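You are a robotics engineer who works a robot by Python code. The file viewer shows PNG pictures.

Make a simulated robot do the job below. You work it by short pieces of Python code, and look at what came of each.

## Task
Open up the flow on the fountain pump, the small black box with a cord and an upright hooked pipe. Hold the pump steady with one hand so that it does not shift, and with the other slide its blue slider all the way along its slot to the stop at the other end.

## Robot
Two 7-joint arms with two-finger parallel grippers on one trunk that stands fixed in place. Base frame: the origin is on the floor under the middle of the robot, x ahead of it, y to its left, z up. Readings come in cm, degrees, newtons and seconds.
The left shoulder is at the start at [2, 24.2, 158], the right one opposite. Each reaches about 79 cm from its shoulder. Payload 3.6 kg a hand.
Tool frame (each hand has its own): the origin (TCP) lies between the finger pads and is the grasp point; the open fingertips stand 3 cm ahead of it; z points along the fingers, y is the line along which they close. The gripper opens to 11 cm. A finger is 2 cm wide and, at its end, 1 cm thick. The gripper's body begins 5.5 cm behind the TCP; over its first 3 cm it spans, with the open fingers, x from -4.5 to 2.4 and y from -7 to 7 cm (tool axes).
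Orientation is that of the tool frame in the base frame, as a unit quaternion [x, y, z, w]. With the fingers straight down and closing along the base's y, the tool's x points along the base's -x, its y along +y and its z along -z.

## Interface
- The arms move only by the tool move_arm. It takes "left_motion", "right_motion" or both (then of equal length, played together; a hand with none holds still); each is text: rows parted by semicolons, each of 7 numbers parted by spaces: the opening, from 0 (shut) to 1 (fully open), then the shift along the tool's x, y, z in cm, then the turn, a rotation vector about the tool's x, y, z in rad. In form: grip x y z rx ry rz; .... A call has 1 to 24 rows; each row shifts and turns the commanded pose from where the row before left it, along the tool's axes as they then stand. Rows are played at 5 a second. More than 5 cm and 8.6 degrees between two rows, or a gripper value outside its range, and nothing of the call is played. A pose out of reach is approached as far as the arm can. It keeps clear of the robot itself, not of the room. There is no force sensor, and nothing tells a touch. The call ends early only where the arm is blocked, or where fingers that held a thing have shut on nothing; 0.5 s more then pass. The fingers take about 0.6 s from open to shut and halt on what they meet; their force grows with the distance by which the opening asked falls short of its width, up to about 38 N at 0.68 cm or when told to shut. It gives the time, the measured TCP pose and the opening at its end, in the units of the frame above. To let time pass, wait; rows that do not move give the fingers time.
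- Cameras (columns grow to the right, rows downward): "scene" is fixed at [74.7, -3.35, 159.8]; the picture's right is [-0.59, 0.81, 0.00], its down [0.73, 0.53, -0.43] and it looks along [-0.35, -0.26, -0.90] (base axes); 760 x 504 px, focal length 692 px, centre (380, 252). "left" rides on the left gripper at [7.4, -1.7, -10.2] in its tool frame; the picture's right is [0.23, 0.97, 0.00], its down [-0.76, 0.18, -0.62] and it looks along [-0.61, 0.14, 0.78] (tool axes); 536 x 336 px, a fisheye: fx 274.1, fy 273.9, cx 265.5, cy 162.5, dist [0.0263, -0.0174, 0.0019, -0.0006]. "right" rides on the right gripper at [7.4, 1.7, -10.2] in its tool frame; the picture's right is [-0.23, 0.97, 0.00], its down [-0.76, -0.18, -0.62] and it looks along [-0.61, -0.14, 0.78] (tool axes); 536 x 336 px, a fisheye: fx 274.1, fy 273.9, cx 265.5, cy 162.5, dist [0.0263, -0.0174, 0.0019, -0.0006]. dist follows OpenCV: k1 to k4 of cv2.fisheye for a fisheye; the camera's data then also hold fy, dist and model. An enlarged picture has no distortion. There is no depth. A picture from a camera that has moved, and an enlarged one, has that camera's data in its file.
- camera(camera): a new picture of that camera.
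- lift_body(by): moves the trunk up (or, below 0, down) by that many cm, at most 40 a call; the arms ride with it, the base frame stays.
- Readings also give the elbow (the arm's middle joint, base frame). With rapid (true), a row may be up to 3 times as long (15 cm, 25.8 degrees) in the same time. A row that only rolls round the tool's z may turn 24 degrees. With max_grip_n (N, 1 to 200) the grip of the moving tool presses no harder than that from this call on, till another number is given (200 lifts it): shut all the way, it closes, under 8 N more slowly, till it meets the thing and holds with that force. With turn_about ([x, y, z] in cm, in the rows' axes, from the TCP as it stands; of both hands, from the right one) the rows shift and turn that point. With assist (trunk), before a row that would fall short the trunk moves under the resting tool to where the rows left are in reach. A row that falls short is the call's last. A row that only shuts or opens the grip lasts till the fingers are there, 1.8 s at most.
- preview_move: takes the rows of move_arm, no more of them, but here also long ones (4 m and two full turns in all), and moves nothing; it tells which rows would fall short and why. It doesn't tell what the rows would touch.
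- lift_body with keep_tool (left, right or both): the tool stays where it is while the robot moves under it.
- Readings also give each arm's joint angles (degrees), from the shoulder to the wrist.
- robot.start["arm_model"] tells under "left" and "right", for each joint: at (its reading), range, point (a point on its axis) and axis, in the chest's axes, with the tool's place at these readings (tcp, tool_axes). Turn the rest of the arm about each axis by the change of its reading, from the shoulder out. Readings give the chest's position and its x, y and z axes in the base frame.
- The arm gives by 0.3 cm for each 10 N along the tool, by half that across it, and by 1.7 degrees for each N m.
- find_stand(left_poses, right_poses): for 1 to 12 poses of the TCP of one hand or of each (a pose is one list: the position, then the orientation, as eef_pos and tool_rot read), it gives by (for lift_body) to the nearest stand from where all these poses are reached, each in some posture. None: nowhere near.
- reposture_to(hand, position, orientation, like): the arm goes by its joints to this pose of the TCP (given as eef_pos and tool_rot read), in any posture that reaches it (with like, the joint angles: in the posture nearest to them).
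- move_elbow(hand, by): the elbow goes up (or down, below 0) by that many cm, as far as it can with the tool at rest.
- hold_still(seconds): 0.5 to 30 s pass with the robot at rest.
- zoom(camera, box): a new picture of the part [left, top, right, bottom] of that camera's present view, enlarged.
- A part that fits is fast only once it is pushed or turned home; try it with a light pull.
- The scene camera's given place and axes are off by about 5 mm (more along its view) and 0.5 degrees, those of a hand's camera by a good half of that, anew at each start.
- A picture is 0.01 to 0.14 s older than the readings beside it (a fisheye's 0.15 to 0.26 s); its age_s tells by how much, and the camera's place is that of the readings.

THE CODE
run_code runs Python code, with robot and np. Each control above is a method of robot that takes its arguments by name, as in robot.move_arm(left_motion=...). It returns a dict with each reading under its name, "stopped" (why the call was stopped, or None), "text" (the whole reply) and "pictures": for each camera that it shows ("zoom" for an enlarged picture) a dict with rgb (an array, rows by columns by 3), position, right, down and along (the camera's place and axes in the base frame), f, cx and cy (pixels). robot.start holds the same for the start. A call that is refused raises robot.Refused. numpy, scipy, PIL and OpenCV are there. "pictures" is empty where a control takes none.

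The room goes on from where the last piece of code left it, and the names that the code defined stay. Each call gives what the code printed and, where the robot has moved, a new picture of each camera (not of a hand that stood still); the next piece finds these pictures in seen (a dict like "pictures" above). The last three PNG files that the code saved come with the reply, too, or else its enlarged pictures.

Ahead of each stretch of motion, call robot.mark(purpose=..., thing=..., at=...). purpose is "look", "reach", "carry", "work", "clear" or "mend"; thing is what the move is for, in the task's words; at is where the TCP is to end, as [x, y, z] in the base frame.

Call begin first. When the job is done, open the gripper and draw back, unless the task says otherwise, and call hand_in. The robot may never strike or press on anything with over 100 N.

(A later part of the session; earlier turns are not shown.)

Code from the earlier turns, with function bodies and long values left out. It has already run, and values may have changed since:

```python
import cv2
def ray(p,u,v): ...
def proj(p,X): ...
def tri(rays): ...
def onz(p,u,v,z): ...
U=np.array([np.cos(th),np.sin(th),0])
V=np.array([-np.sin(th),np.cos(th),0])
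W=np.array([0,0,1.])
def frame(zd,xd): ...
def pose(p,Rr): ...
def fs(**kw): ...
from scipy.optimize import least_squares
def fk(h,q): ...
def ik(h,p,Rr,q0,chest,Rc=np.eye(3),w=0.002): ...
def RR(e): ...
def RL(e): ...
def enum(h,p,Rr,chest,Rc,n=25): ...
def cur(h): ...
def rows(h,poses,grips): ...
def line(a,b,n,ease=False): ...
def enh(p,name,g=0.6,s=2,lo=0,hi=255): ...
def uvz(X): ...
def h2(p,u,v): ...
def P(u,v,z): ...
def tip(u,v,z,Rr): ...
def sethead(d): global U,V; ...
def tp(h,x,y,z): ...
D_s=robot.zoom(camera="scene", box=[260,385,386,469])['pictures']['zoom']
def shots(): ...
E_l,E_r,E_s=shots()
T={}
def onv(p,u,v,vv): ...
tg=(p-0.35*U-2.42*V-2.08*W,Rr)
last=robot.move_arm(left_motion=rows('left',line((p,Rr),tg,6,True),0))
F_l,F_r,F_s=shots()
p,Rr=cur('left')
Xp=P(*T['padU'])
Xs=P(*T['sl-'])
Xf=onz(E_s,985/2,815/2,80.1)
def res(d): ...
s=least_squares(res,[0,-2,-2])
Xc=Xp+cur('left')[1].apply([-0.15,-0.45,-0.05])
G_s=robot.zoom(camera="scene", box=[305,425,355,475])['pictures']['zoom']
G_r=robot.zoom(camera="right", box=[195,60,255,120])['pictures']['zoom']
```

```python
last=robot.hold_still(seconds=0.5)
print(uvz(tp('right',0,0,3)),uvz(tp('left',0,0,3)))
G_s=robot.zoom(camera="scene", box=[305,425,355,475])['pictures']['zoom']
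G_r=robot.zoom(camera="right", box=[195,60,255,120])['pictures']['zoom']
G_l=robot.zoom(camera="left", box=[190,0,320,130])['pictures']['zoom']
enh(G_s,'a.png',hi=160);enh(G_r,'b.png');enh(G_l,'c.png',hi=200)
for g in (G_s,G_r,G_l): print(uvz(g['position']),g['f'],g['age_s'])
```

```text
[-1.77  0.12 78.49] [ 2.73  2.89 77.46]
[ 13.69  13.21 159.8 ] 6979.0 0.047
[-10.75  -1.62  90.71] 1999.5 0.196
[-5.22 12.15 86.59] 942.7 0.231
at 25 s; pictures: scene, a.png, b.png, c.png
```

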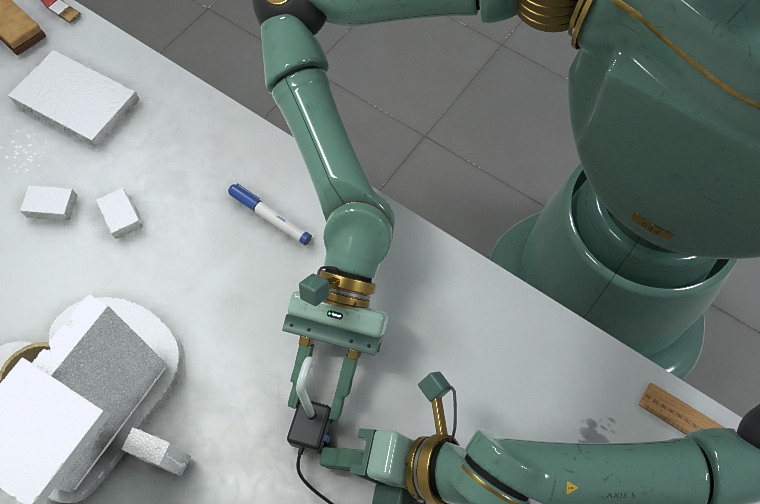

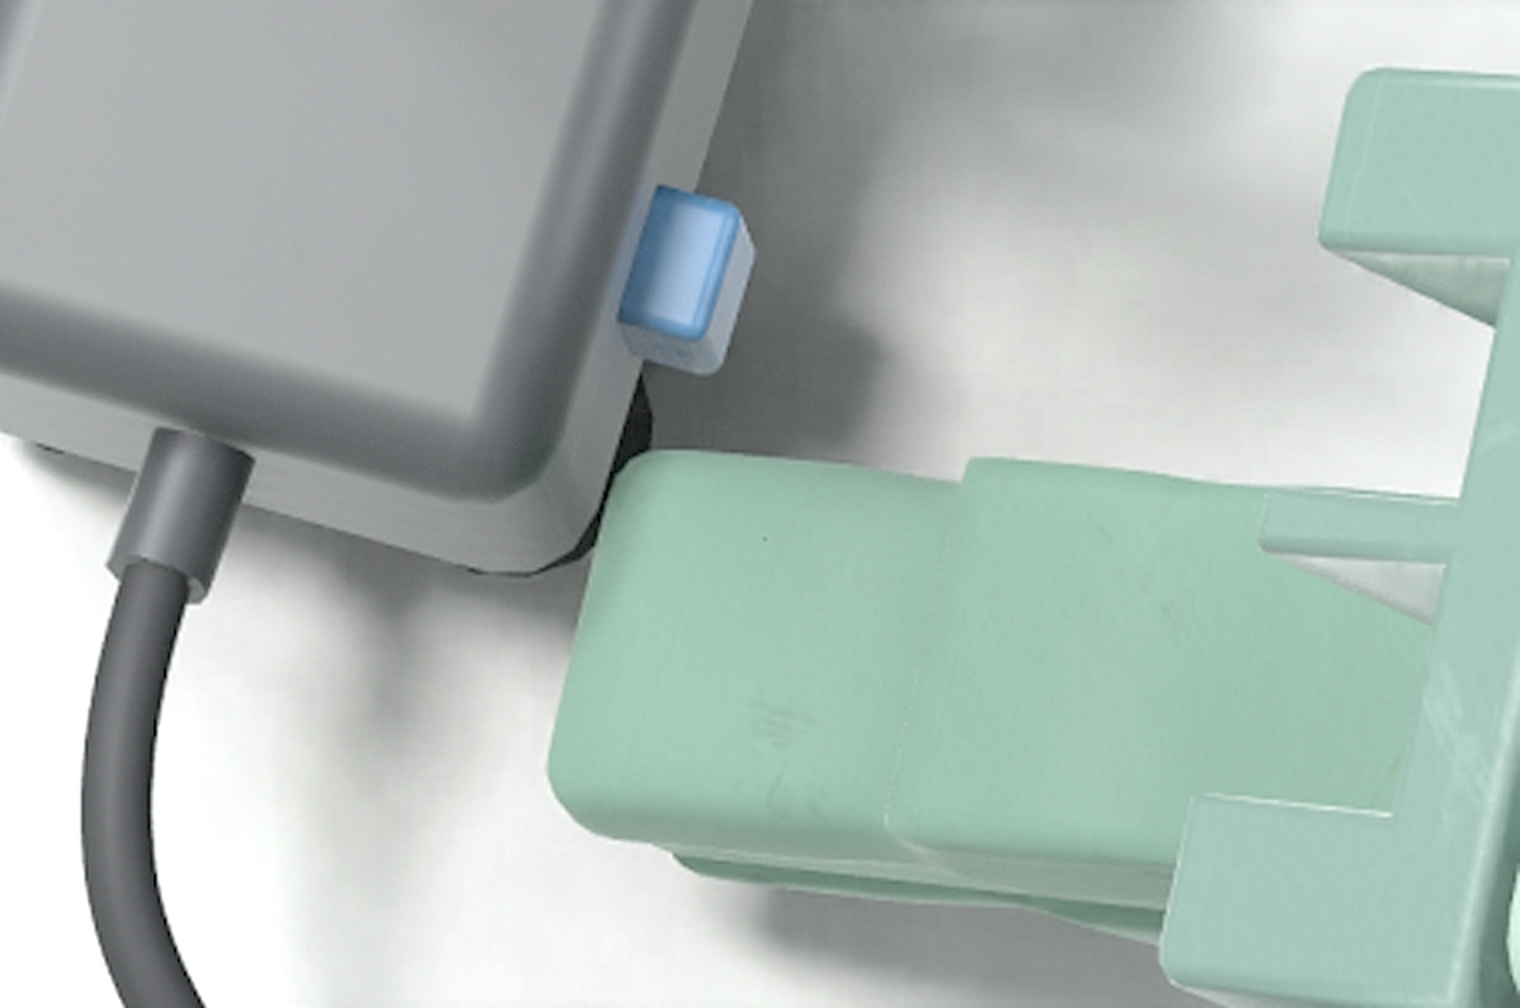

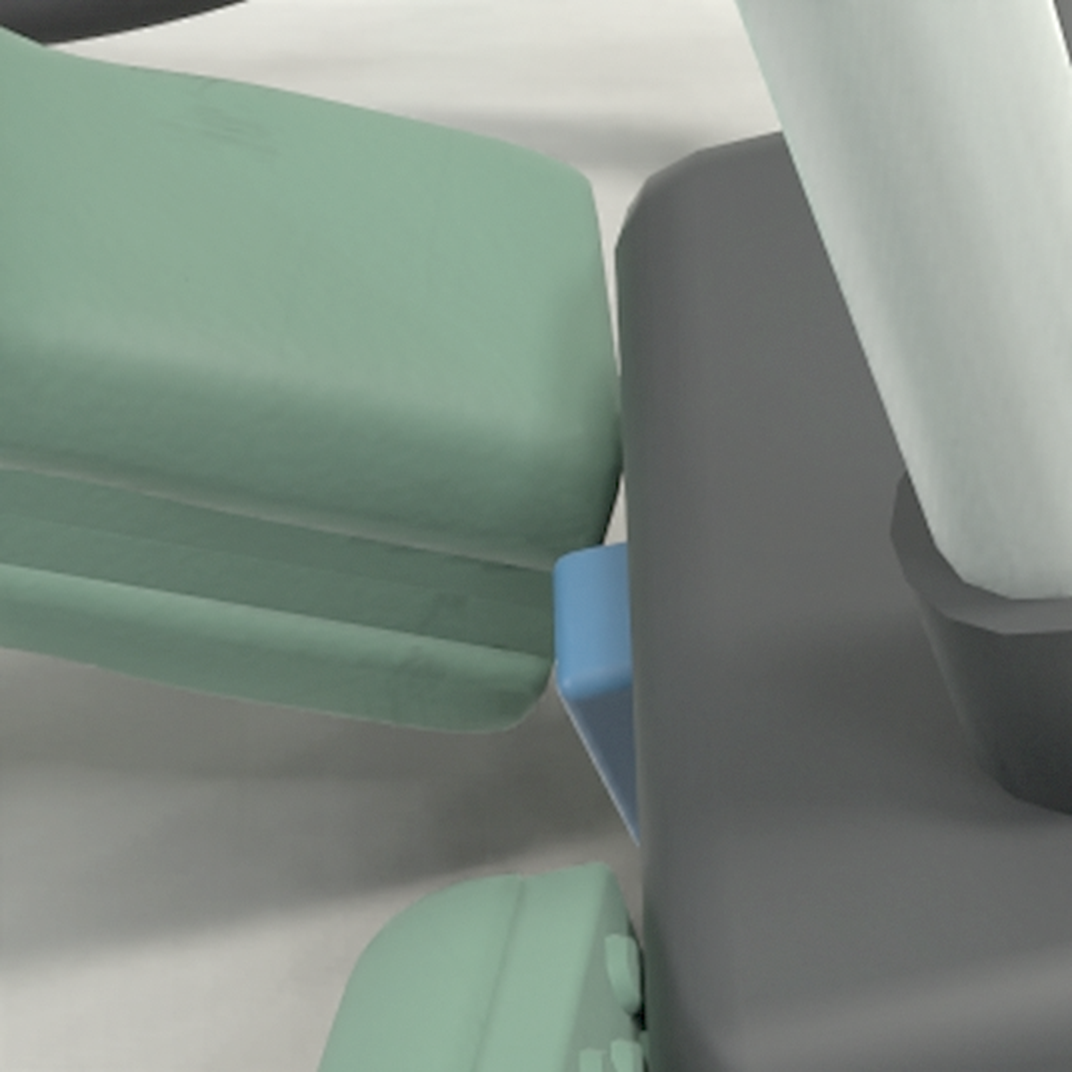

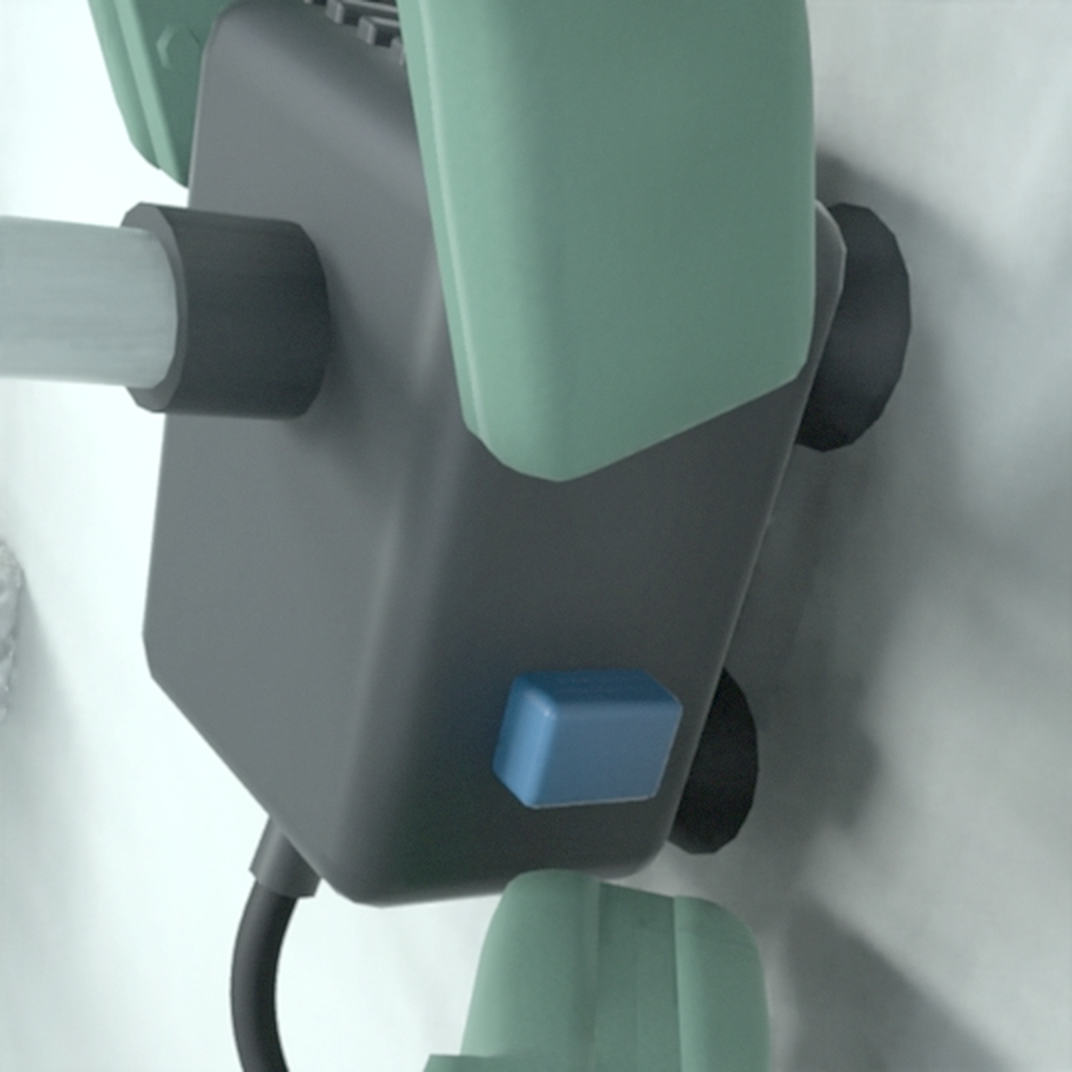

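```python
p,Rr=cur('left');pS=p.copy()
a=p-0.3*U-0.07*V-0.15*W;b=a-1.5*U
robot.mark(purpose="work",thing="blue slider",at=[float(x) for x in a-2.1*U])
last=robot.move_arm(left_motion=rows('left',line((p,Rr),(a,Rr),2)+line((a,Rr),(b,Rr),7)+[(b,Rr)],0));print(last['text'])
print(uvz(tp('right',0,0,3)),uvz(tp('left',0,0,3)))
H_l,H_r,H_s=shots()
```

```text
clock: 27.1
left_eef_pos: [65.27, -15.32, 79.08]
left_tool_rot: [-0.186, 0.868, -0.449, 0.097]
left_grip_width: 0.01
left_joint angles: [79.6, 0.2, -67.1, 64.9, 77.9, -48.8, 89.4]
left_elbow: [41.03, 21.55, 88.77]
right_eef_pos: [62.17, -21.95, 79.71]
right_tool_rot: [0.826, 0.149, 0.535, -0.095]
right_grip_width: 3.91
right_joint angles: [89.4, 61.2, -97.3, 117.1, 9.6, -43.3, -82.9]
right_elbow: [29.68, -50.31, 96.71]
left joints allow a turn about the tool's z of: [260.0, -90.0]
trunk travel left (down, up): [-14.7, 61.6]
chest position: [11.33, -0.1, 103.5]
chest axes: [[0.9489, 0.0, -0.3157], [0.0, 1.0, 0.0001], [0.3157, -0.0001, 0.9489]]
[-1.78  0.12 78.48] [ 0.86  2.82 77.35]
at 27 s; pictures: scene, left, a.png, b.png, c.png
```

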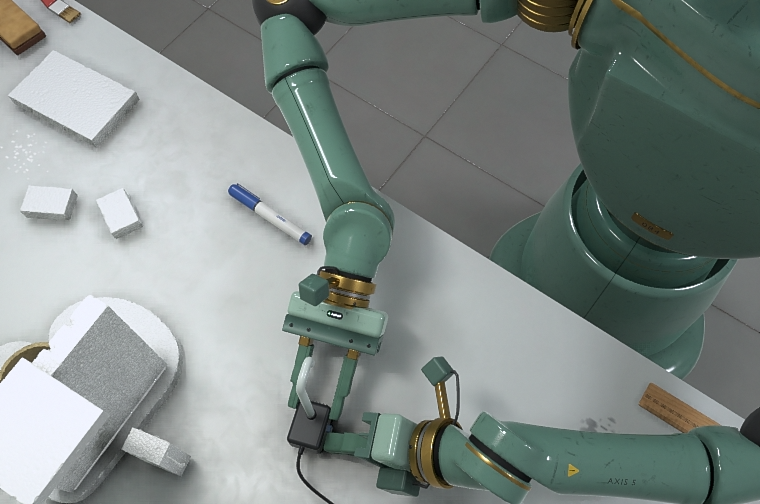

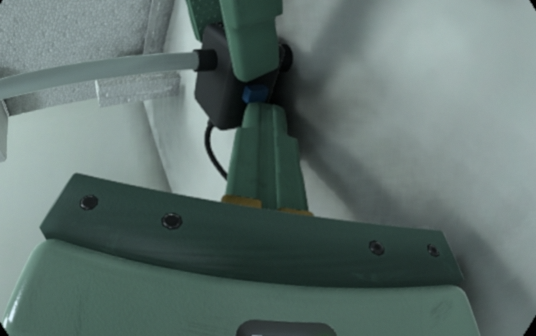

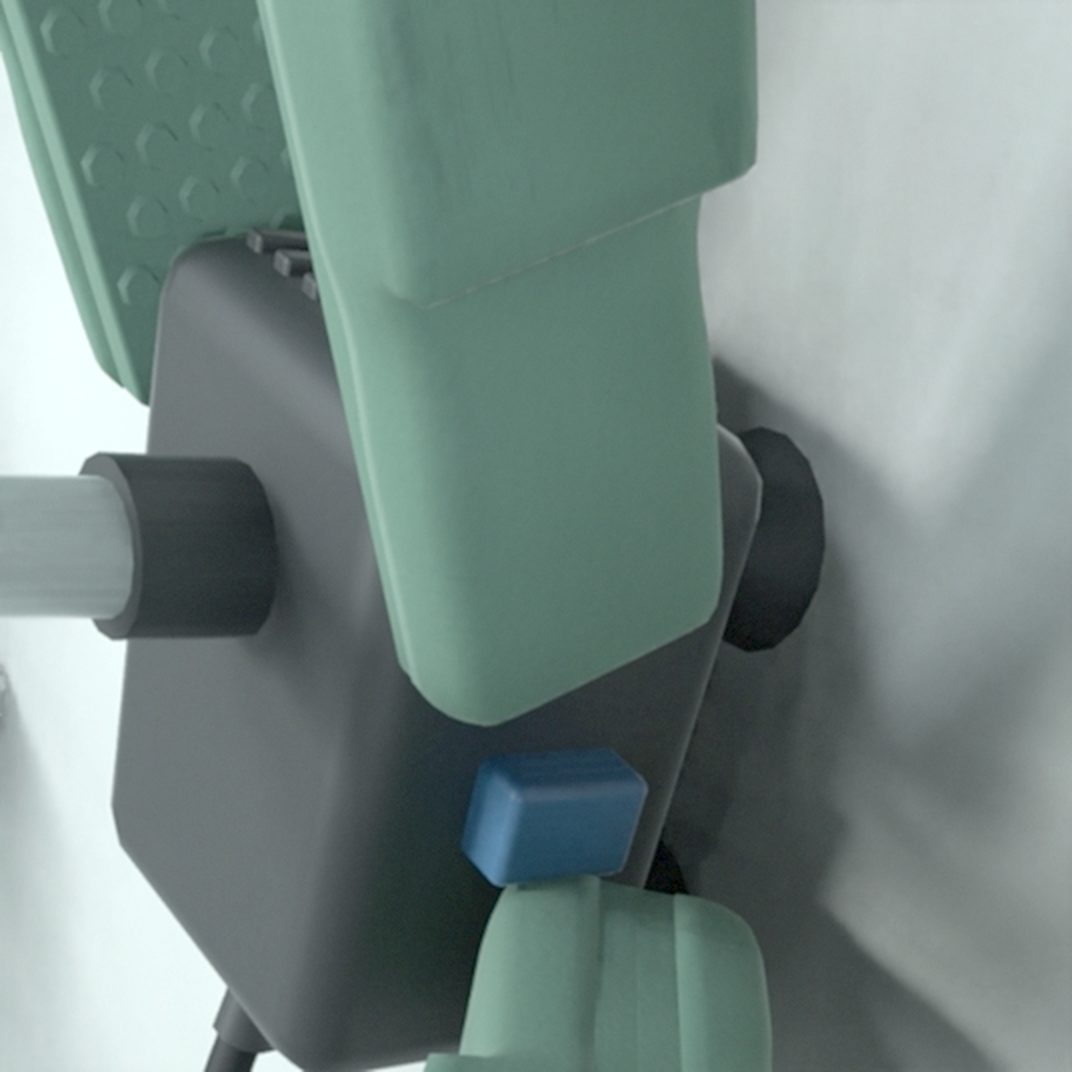

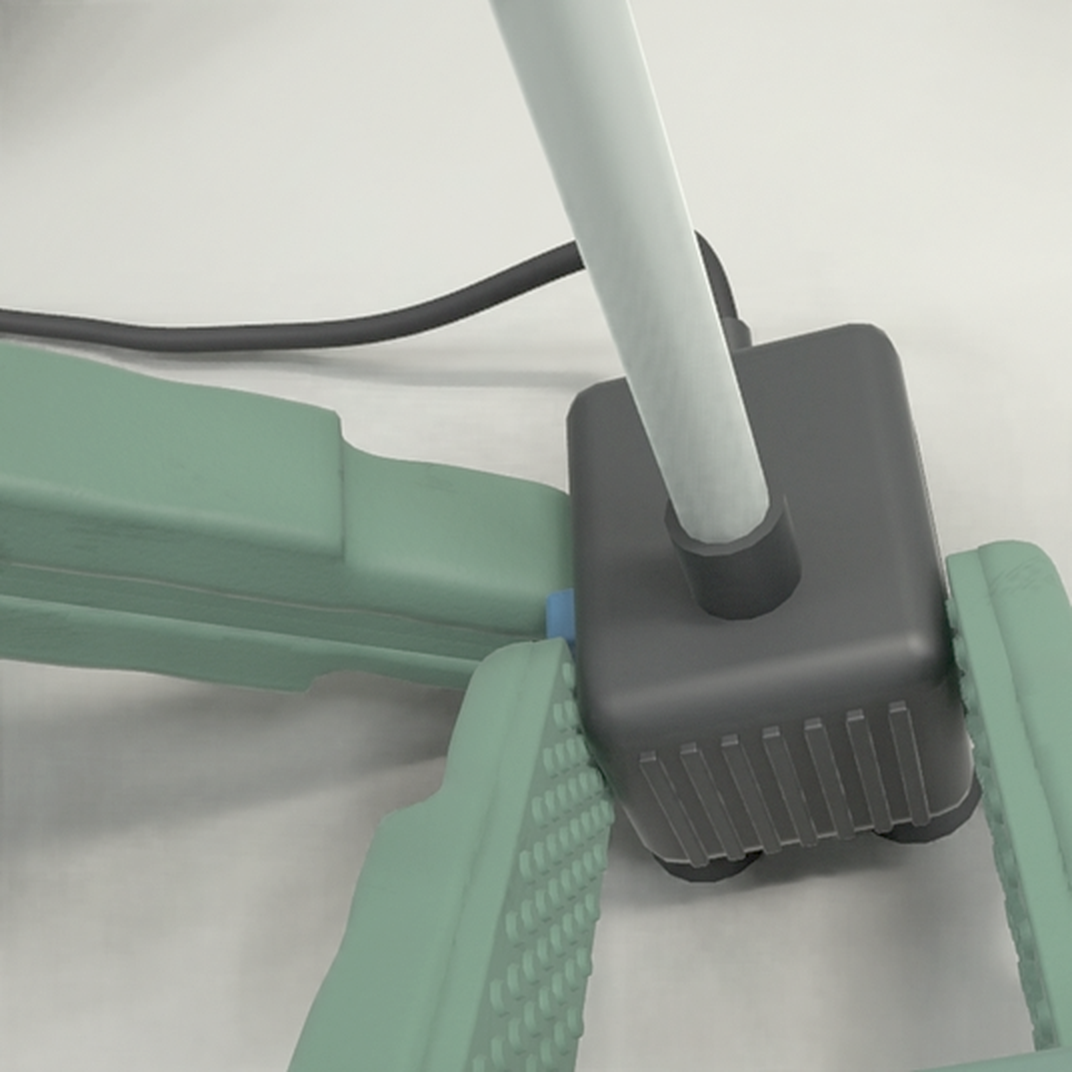

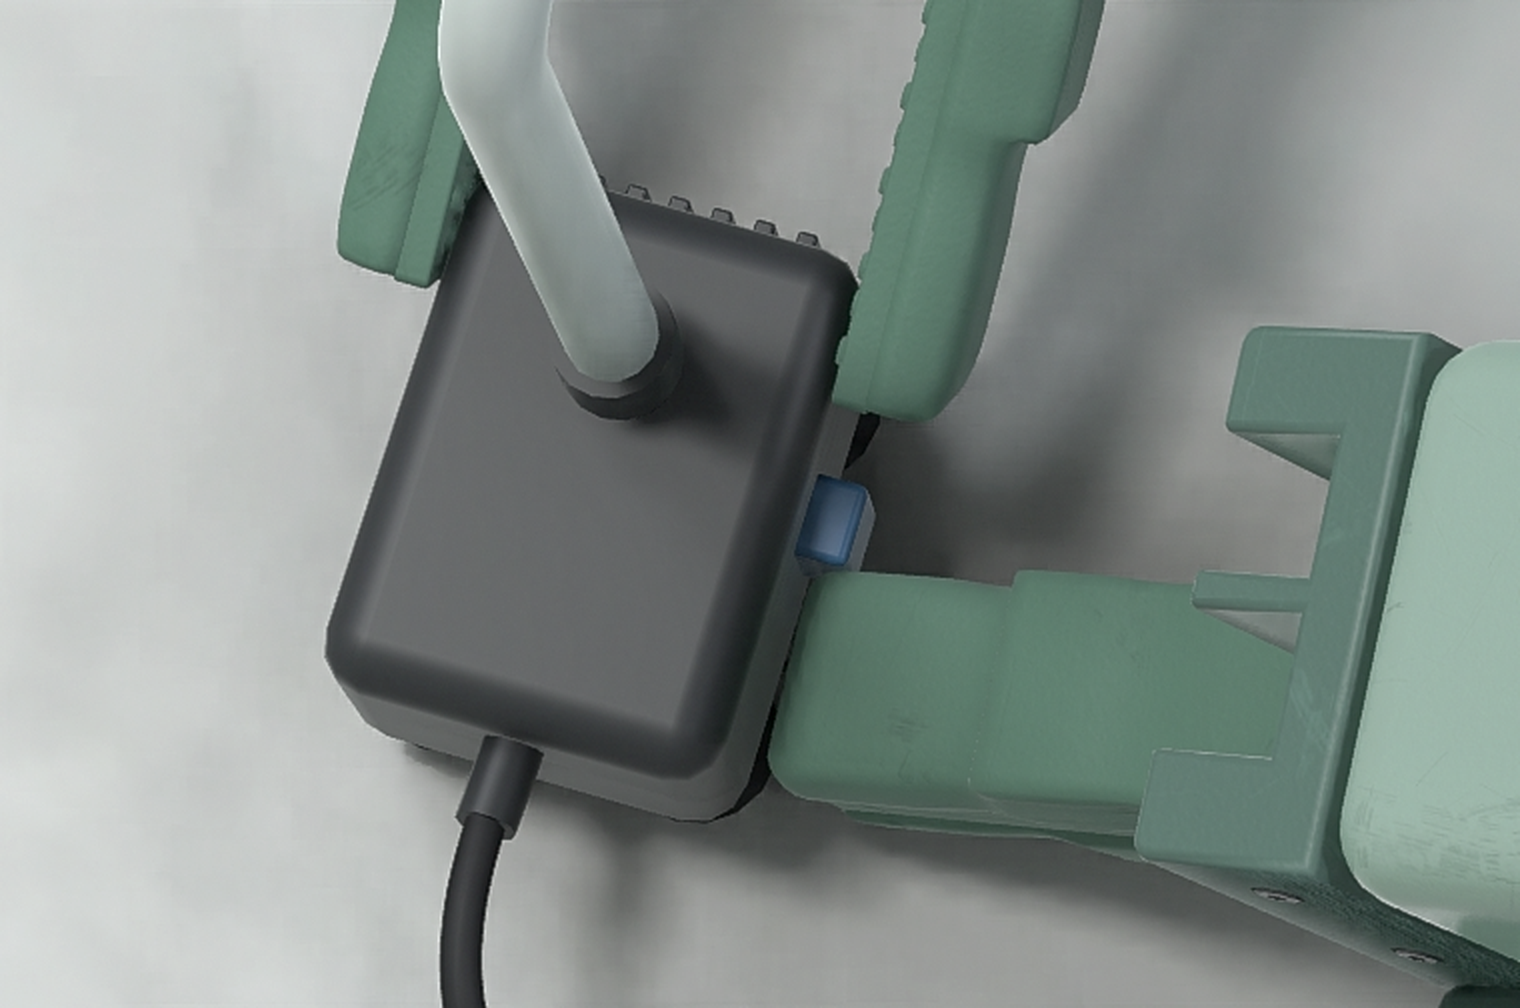

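```python
p,Rr=cur('left');b=p-0.78*U-0.02*V
robot.mark(purpose="work",thing="blue slider",at=[float(x) for x in b])
last=robot.move_arm(left_motion=rows('left',line((p,Rr),(b,Rr),5)+[(b,Rr)],0));print(last['text'])
print(uvz(tp('right',0,0,3)),uvz(tp('left',0,0,3)))
I_l,I_r,I_s=shots()
def blue(p):
    a=p['rgb'].astype(int);m=(a[...,2]-a[...,0]>22)&(a[...,2]-a[...,1]>10)
    m=cv2.morphologyEx(m.astype(np.uint8),cv2.MORPH_OPEN,np.ones((3,3)))
    yy,xx=np.nonzero(m);us=[uvz(onz(p,x,y,78.6))[0] for x,y in zip(xx,yy)];return round(np.percentile(us,1),3)
print([blue(x) for x in (D_s,E_s,F_s,H_s,I_s)])
```

```text
clock: 28.4
left_eef_pos: [64.5, -15.53, 79.19]
left_tool_rot: [-0.187, 0.869, -0.448, 0.098]
left_grip_width: 0.01
left_joint angles: [79.2, 0.7, -67.6, 67.0, 76.0, -49.1, 92.2]
left_elbow: [41.19, 21.91, 88.59]
right_eef_pos: [62.17, -21.96, 79.71]
right_tool_rot: [0.826, 0.149, 0.535, -0.095]
right_grip_width: 3.91
right_joint angles: [89.4, 61.2, -97.3, 117.1, 9.6, -43.3, -82.9]
right_elbow: [29.68, -50.31, 96.71]
left joints allow a turn about the tool's z of: [260.0, -100.0]
trunk travel left (down, up): [-14.7, 61.6]
chest position: [11.32, -0.08, 103.5]
chest axes: [[0.9489, 0.0001, -0.3156], [-0.0001, 1.0, -0.0001], [0.3156, 0.0001, 0.9489]]
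[-1.78  0.11 78.48] [ 0.07  2.89 77.45]
[np.float64(0.422), np.float64(0.443), np.float64(0.394), np.float64(-0.739), np.float64(-1.227)]
at 28 s; pictures: scene, left, a.png, b.png, c.png
```

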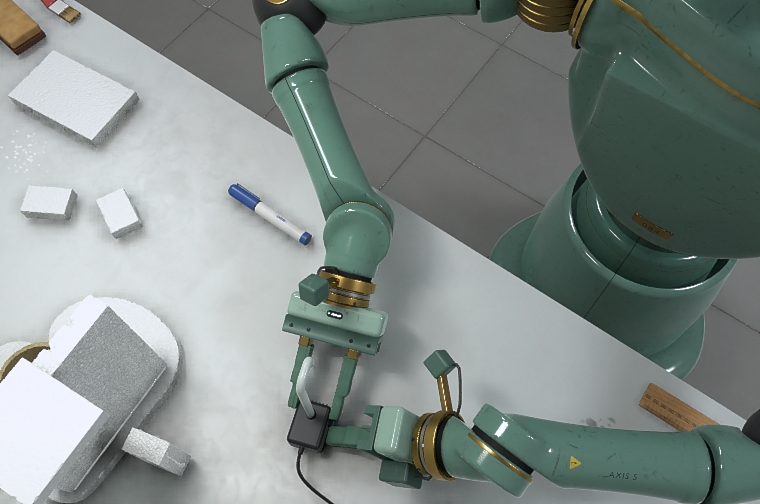

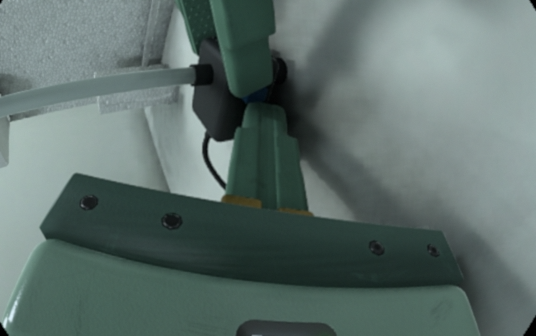

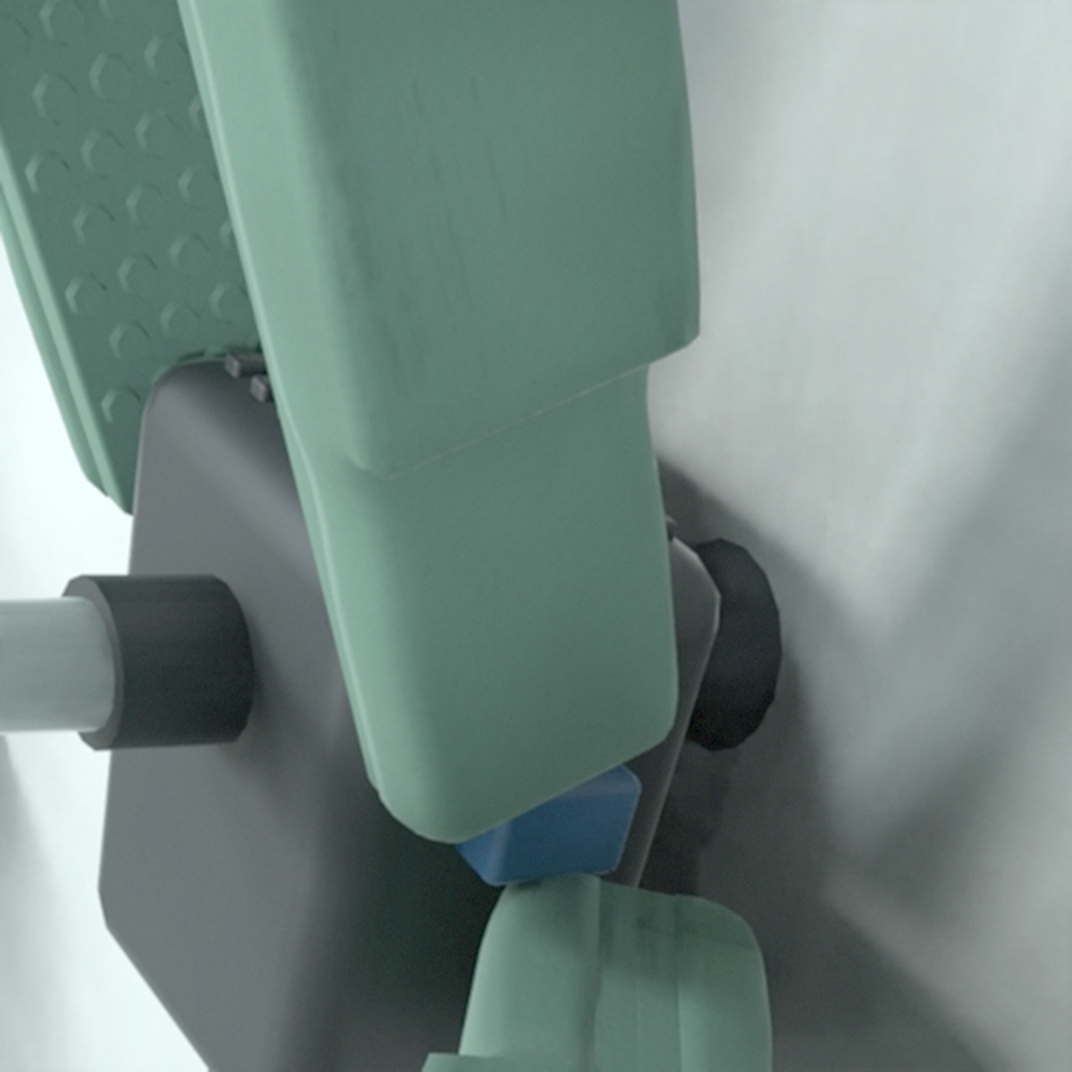

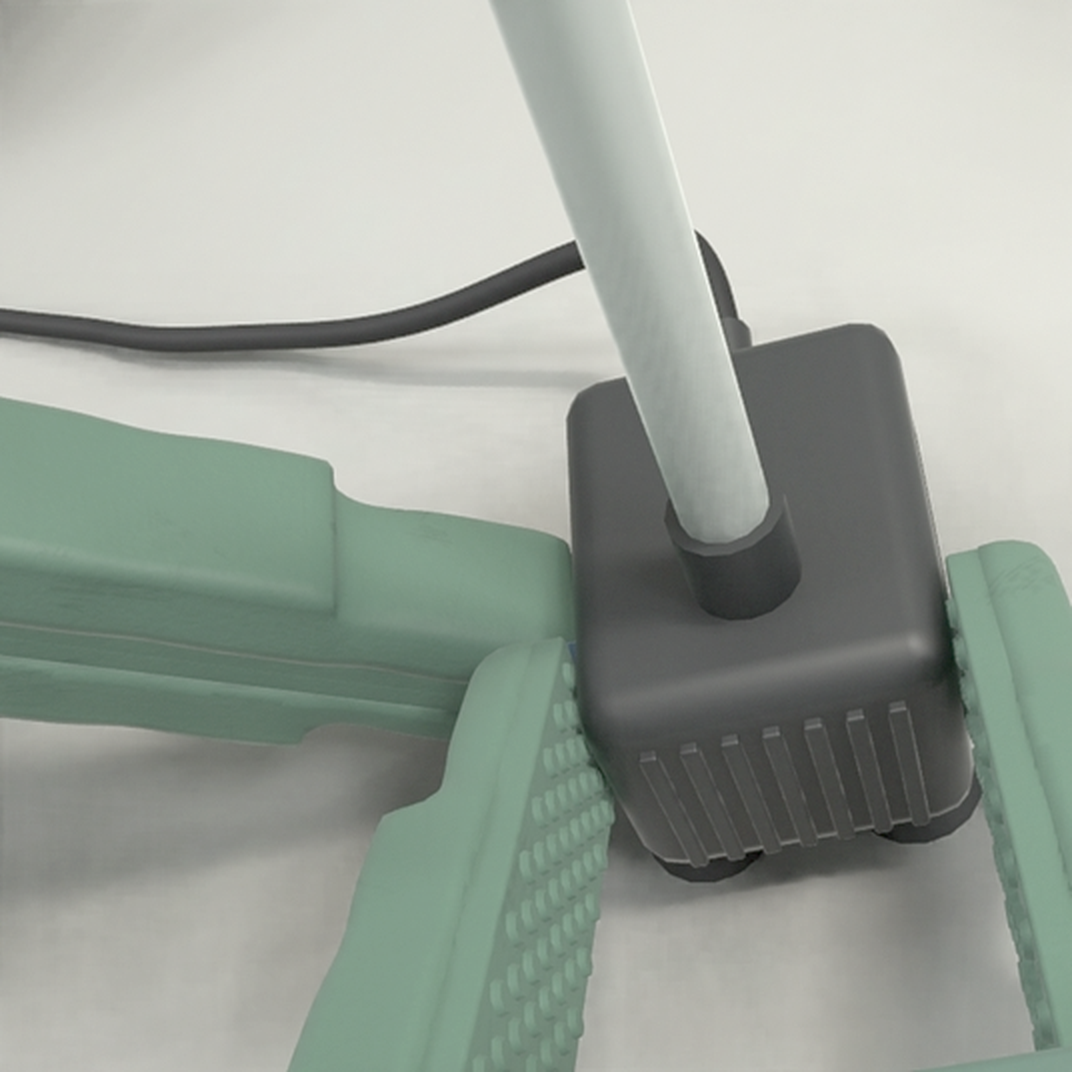

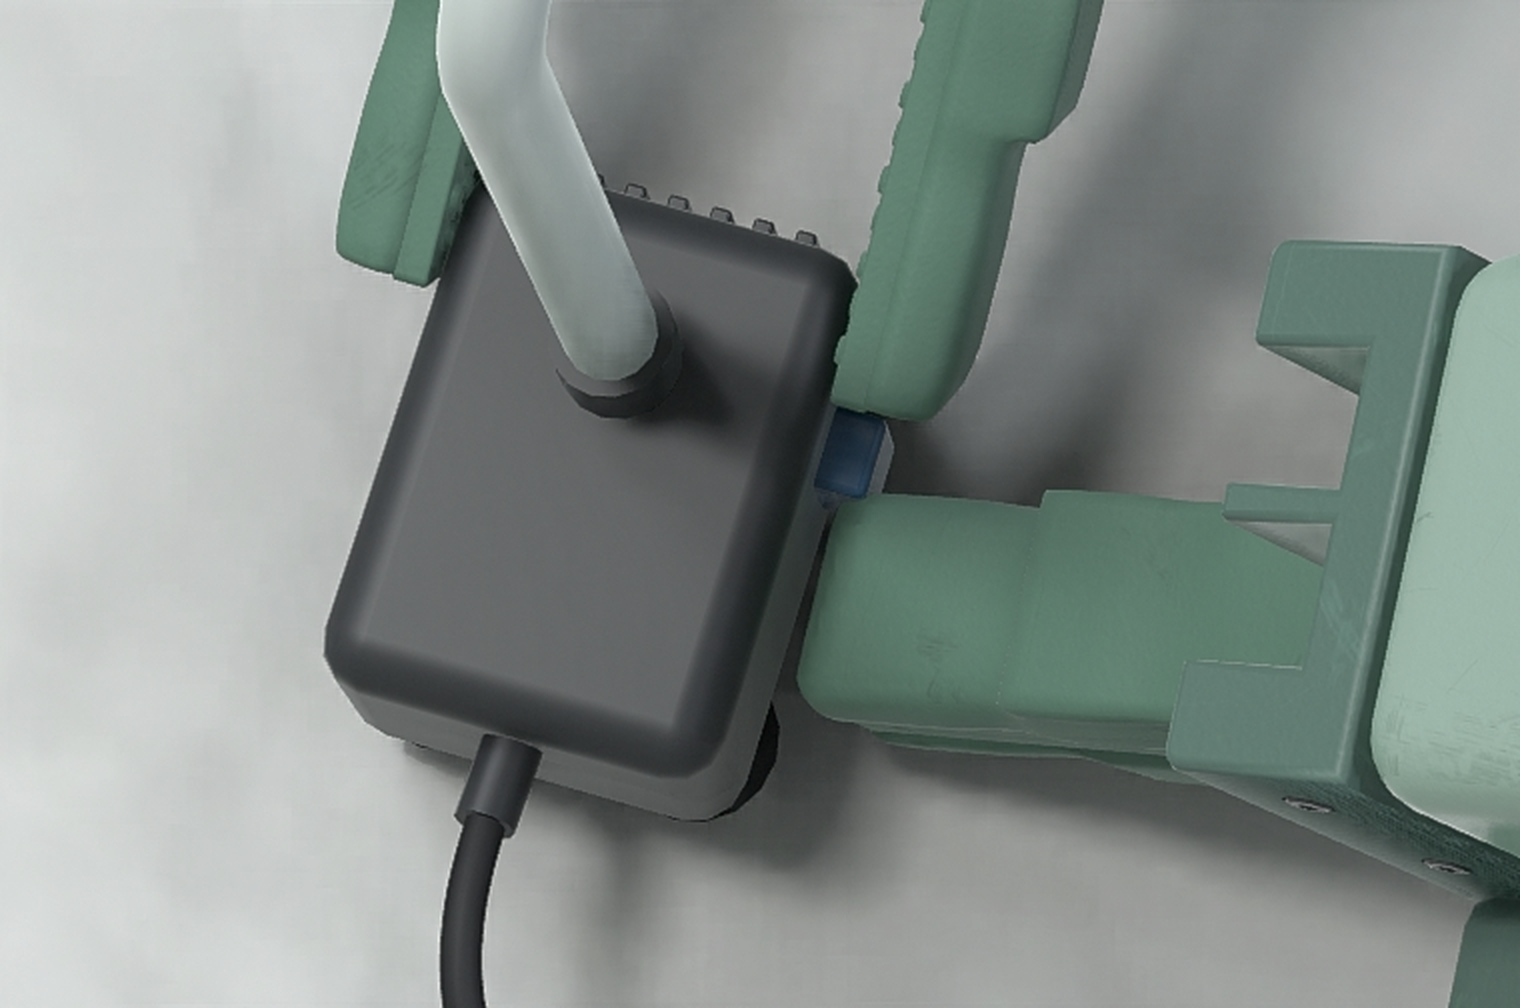

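```python
for nm,pic,uv in (('start',F_s,(760,671)),('mid',H_s,(795,555)),('now',I_s,(815,487))): print(nm,uvz(onz(pic,uv[0]/2,uv[1]/2,78.6)))
for nm,pic,uv in (('f start',F_s,(967,751)),('f mid',H_s,(1019,571)),('f now',I_s,(1045,491))): print(nm,uvz(onz(pic,uv[0]/2,uv[1]/2,80.2)))
print('cord root',uvz(onz(I_s,512/2,740/2,79.0)),'rib root',uvz(onz(I_s,740/2,227/2,79.4)),'bottom end',uvz(onz(I_s,600/2,802/2,76.6)))
print('R pad corner',[onv(pp,*uv,vv) for pp,uv,vv in ((E_l,(551,270),1.95),)], 'slider root',onv(E_l,583,495,1.92),onv(E_l,561,578,1.92))
J_s=robot.zoom(camera="scene", box=[305,400,355,450])['pictures']['zoom']
enh(J_s,'a.png',hi=140)
```

```text
start [ 1.19  2.81 78.6 ]
mid [ 0.05  2.79 78.6 ]
now [-0.62  2.78 78.6 ]
f start [ 1.6  5.1 80.2]
f mid [-0.12  5.08 80.2 ]
f now [-0.9   5.09 80.2 ]
cord root [ 2.51  0.79 79.  ] rib root [-2.66  1.41 79.4 ] bottom end [ 2.51  1.44 76.6 ]
R pad corner [array([-1.07,  1.95, 79.34])] slider root [ 0.61  1.92 78.51] [ 1.32  1.92 78.52]
at 28 s; pictures: a.png
```

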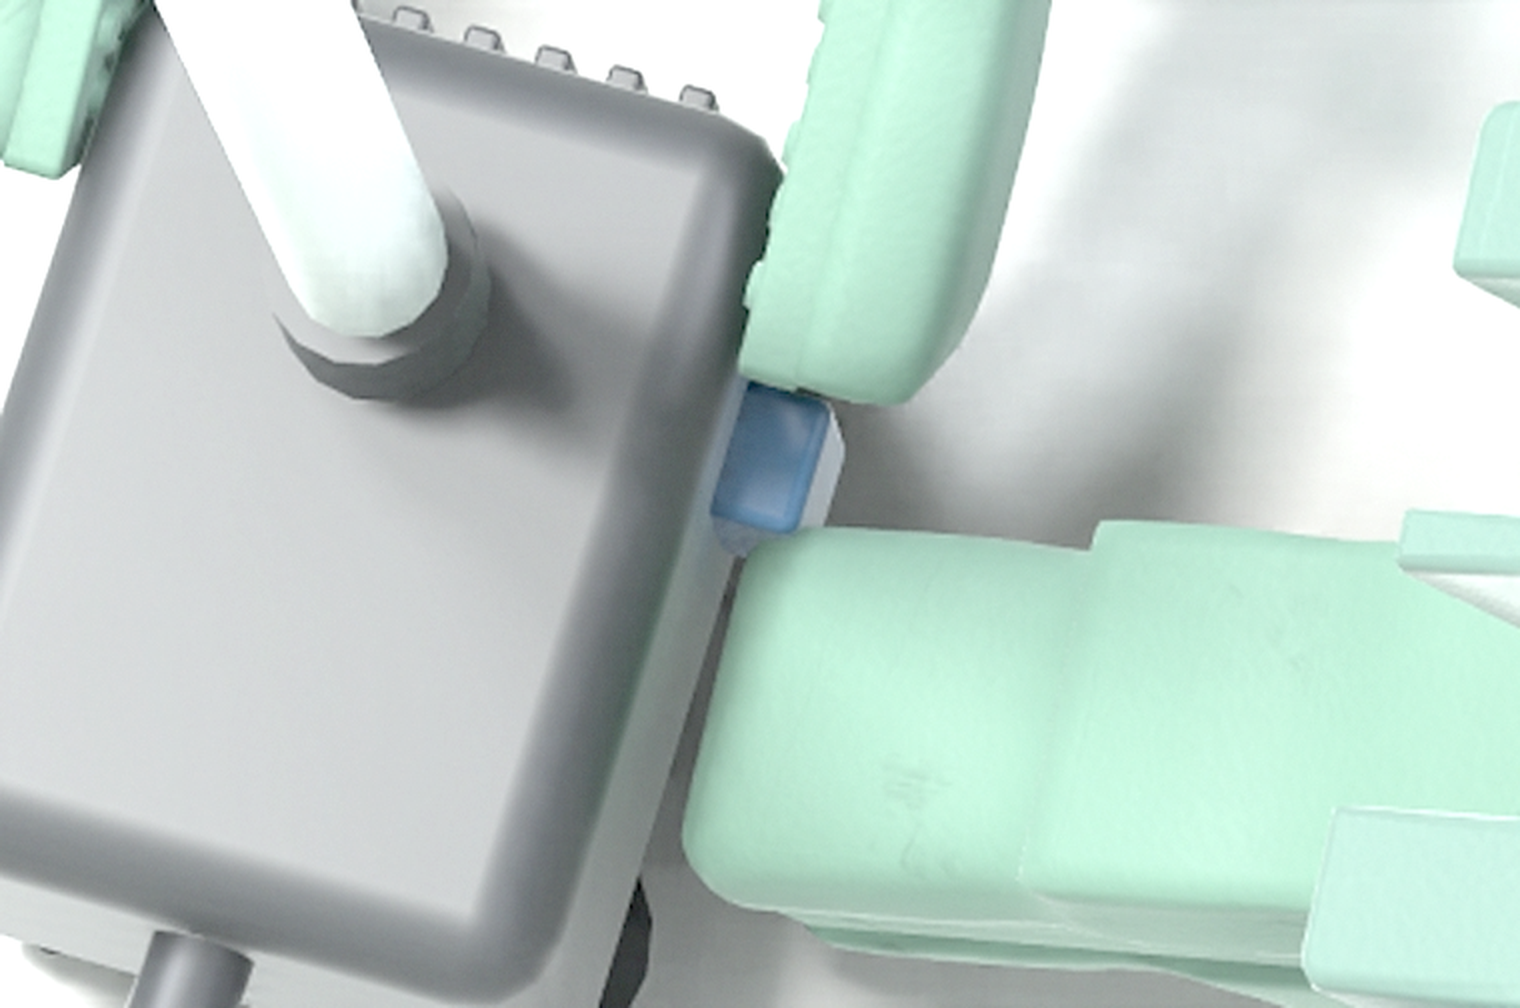

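```python
p,Rr=cur('left');b=p-0.22*U-0.05*V-0.03*W
robot.mark(purpose="work",thing="blue slider",at=[float(x) for x in b])
last=robot.move_arm(left_motion=rows('left',line((p,Rr),(b,Rr),2)+[(b,Rr)],0));print(last['text'])
print(uvz(tp('right',0,0,3)),uvz(tp('left',0,0,3)))
K_l,K_r,K_s=shots()
K2=robot.zoom(camera="scene", box=[305,400,355,450])['pictures']['zoom']
enh(K2,'c.png',hi=140)
```

```text
clock: 29.1
left_eef_pos: [64.46, -15.6, 79.15]
left_tool_rot: [-0.187, 0.867, -0.45, 0.099]
left_grip_width: 0.01
left_joint angles: [79.1, 0.7, -67.6, 67.3, 75.5, -49.1, 92.7]
left_elbow: [41.14, 21.67, 88.35]
right_eef_pos: [62.16, -22.04, 79.74]
right_tool_rot: [0.826, 0.15, 0.535, -0.095]
right_grip_width: 3.91
right_joint angles: [89.4, 61.3, -97.3, 117.2, 9.5, -43.2, -82.9]
right_elbow: [29.61, -50.07, 96.86]
left joints allow a turn about the tool's z of: [270.0, -100.0]
trunk travel left (down, up): [-14.7, 61.6]
chest position: [11.33, -0.08, 103.5]
chest axes: [[0.9489, 0.0001, -0.3157], [-0.0001, 1.0, -0.0001], [0.3157, 0.0001, 0.9489]]
[-1.82  0.04 78.51] [ 0.02  2.83 77.43]
at 29 s; pictures: scene, a.png, b.png, c.png
```

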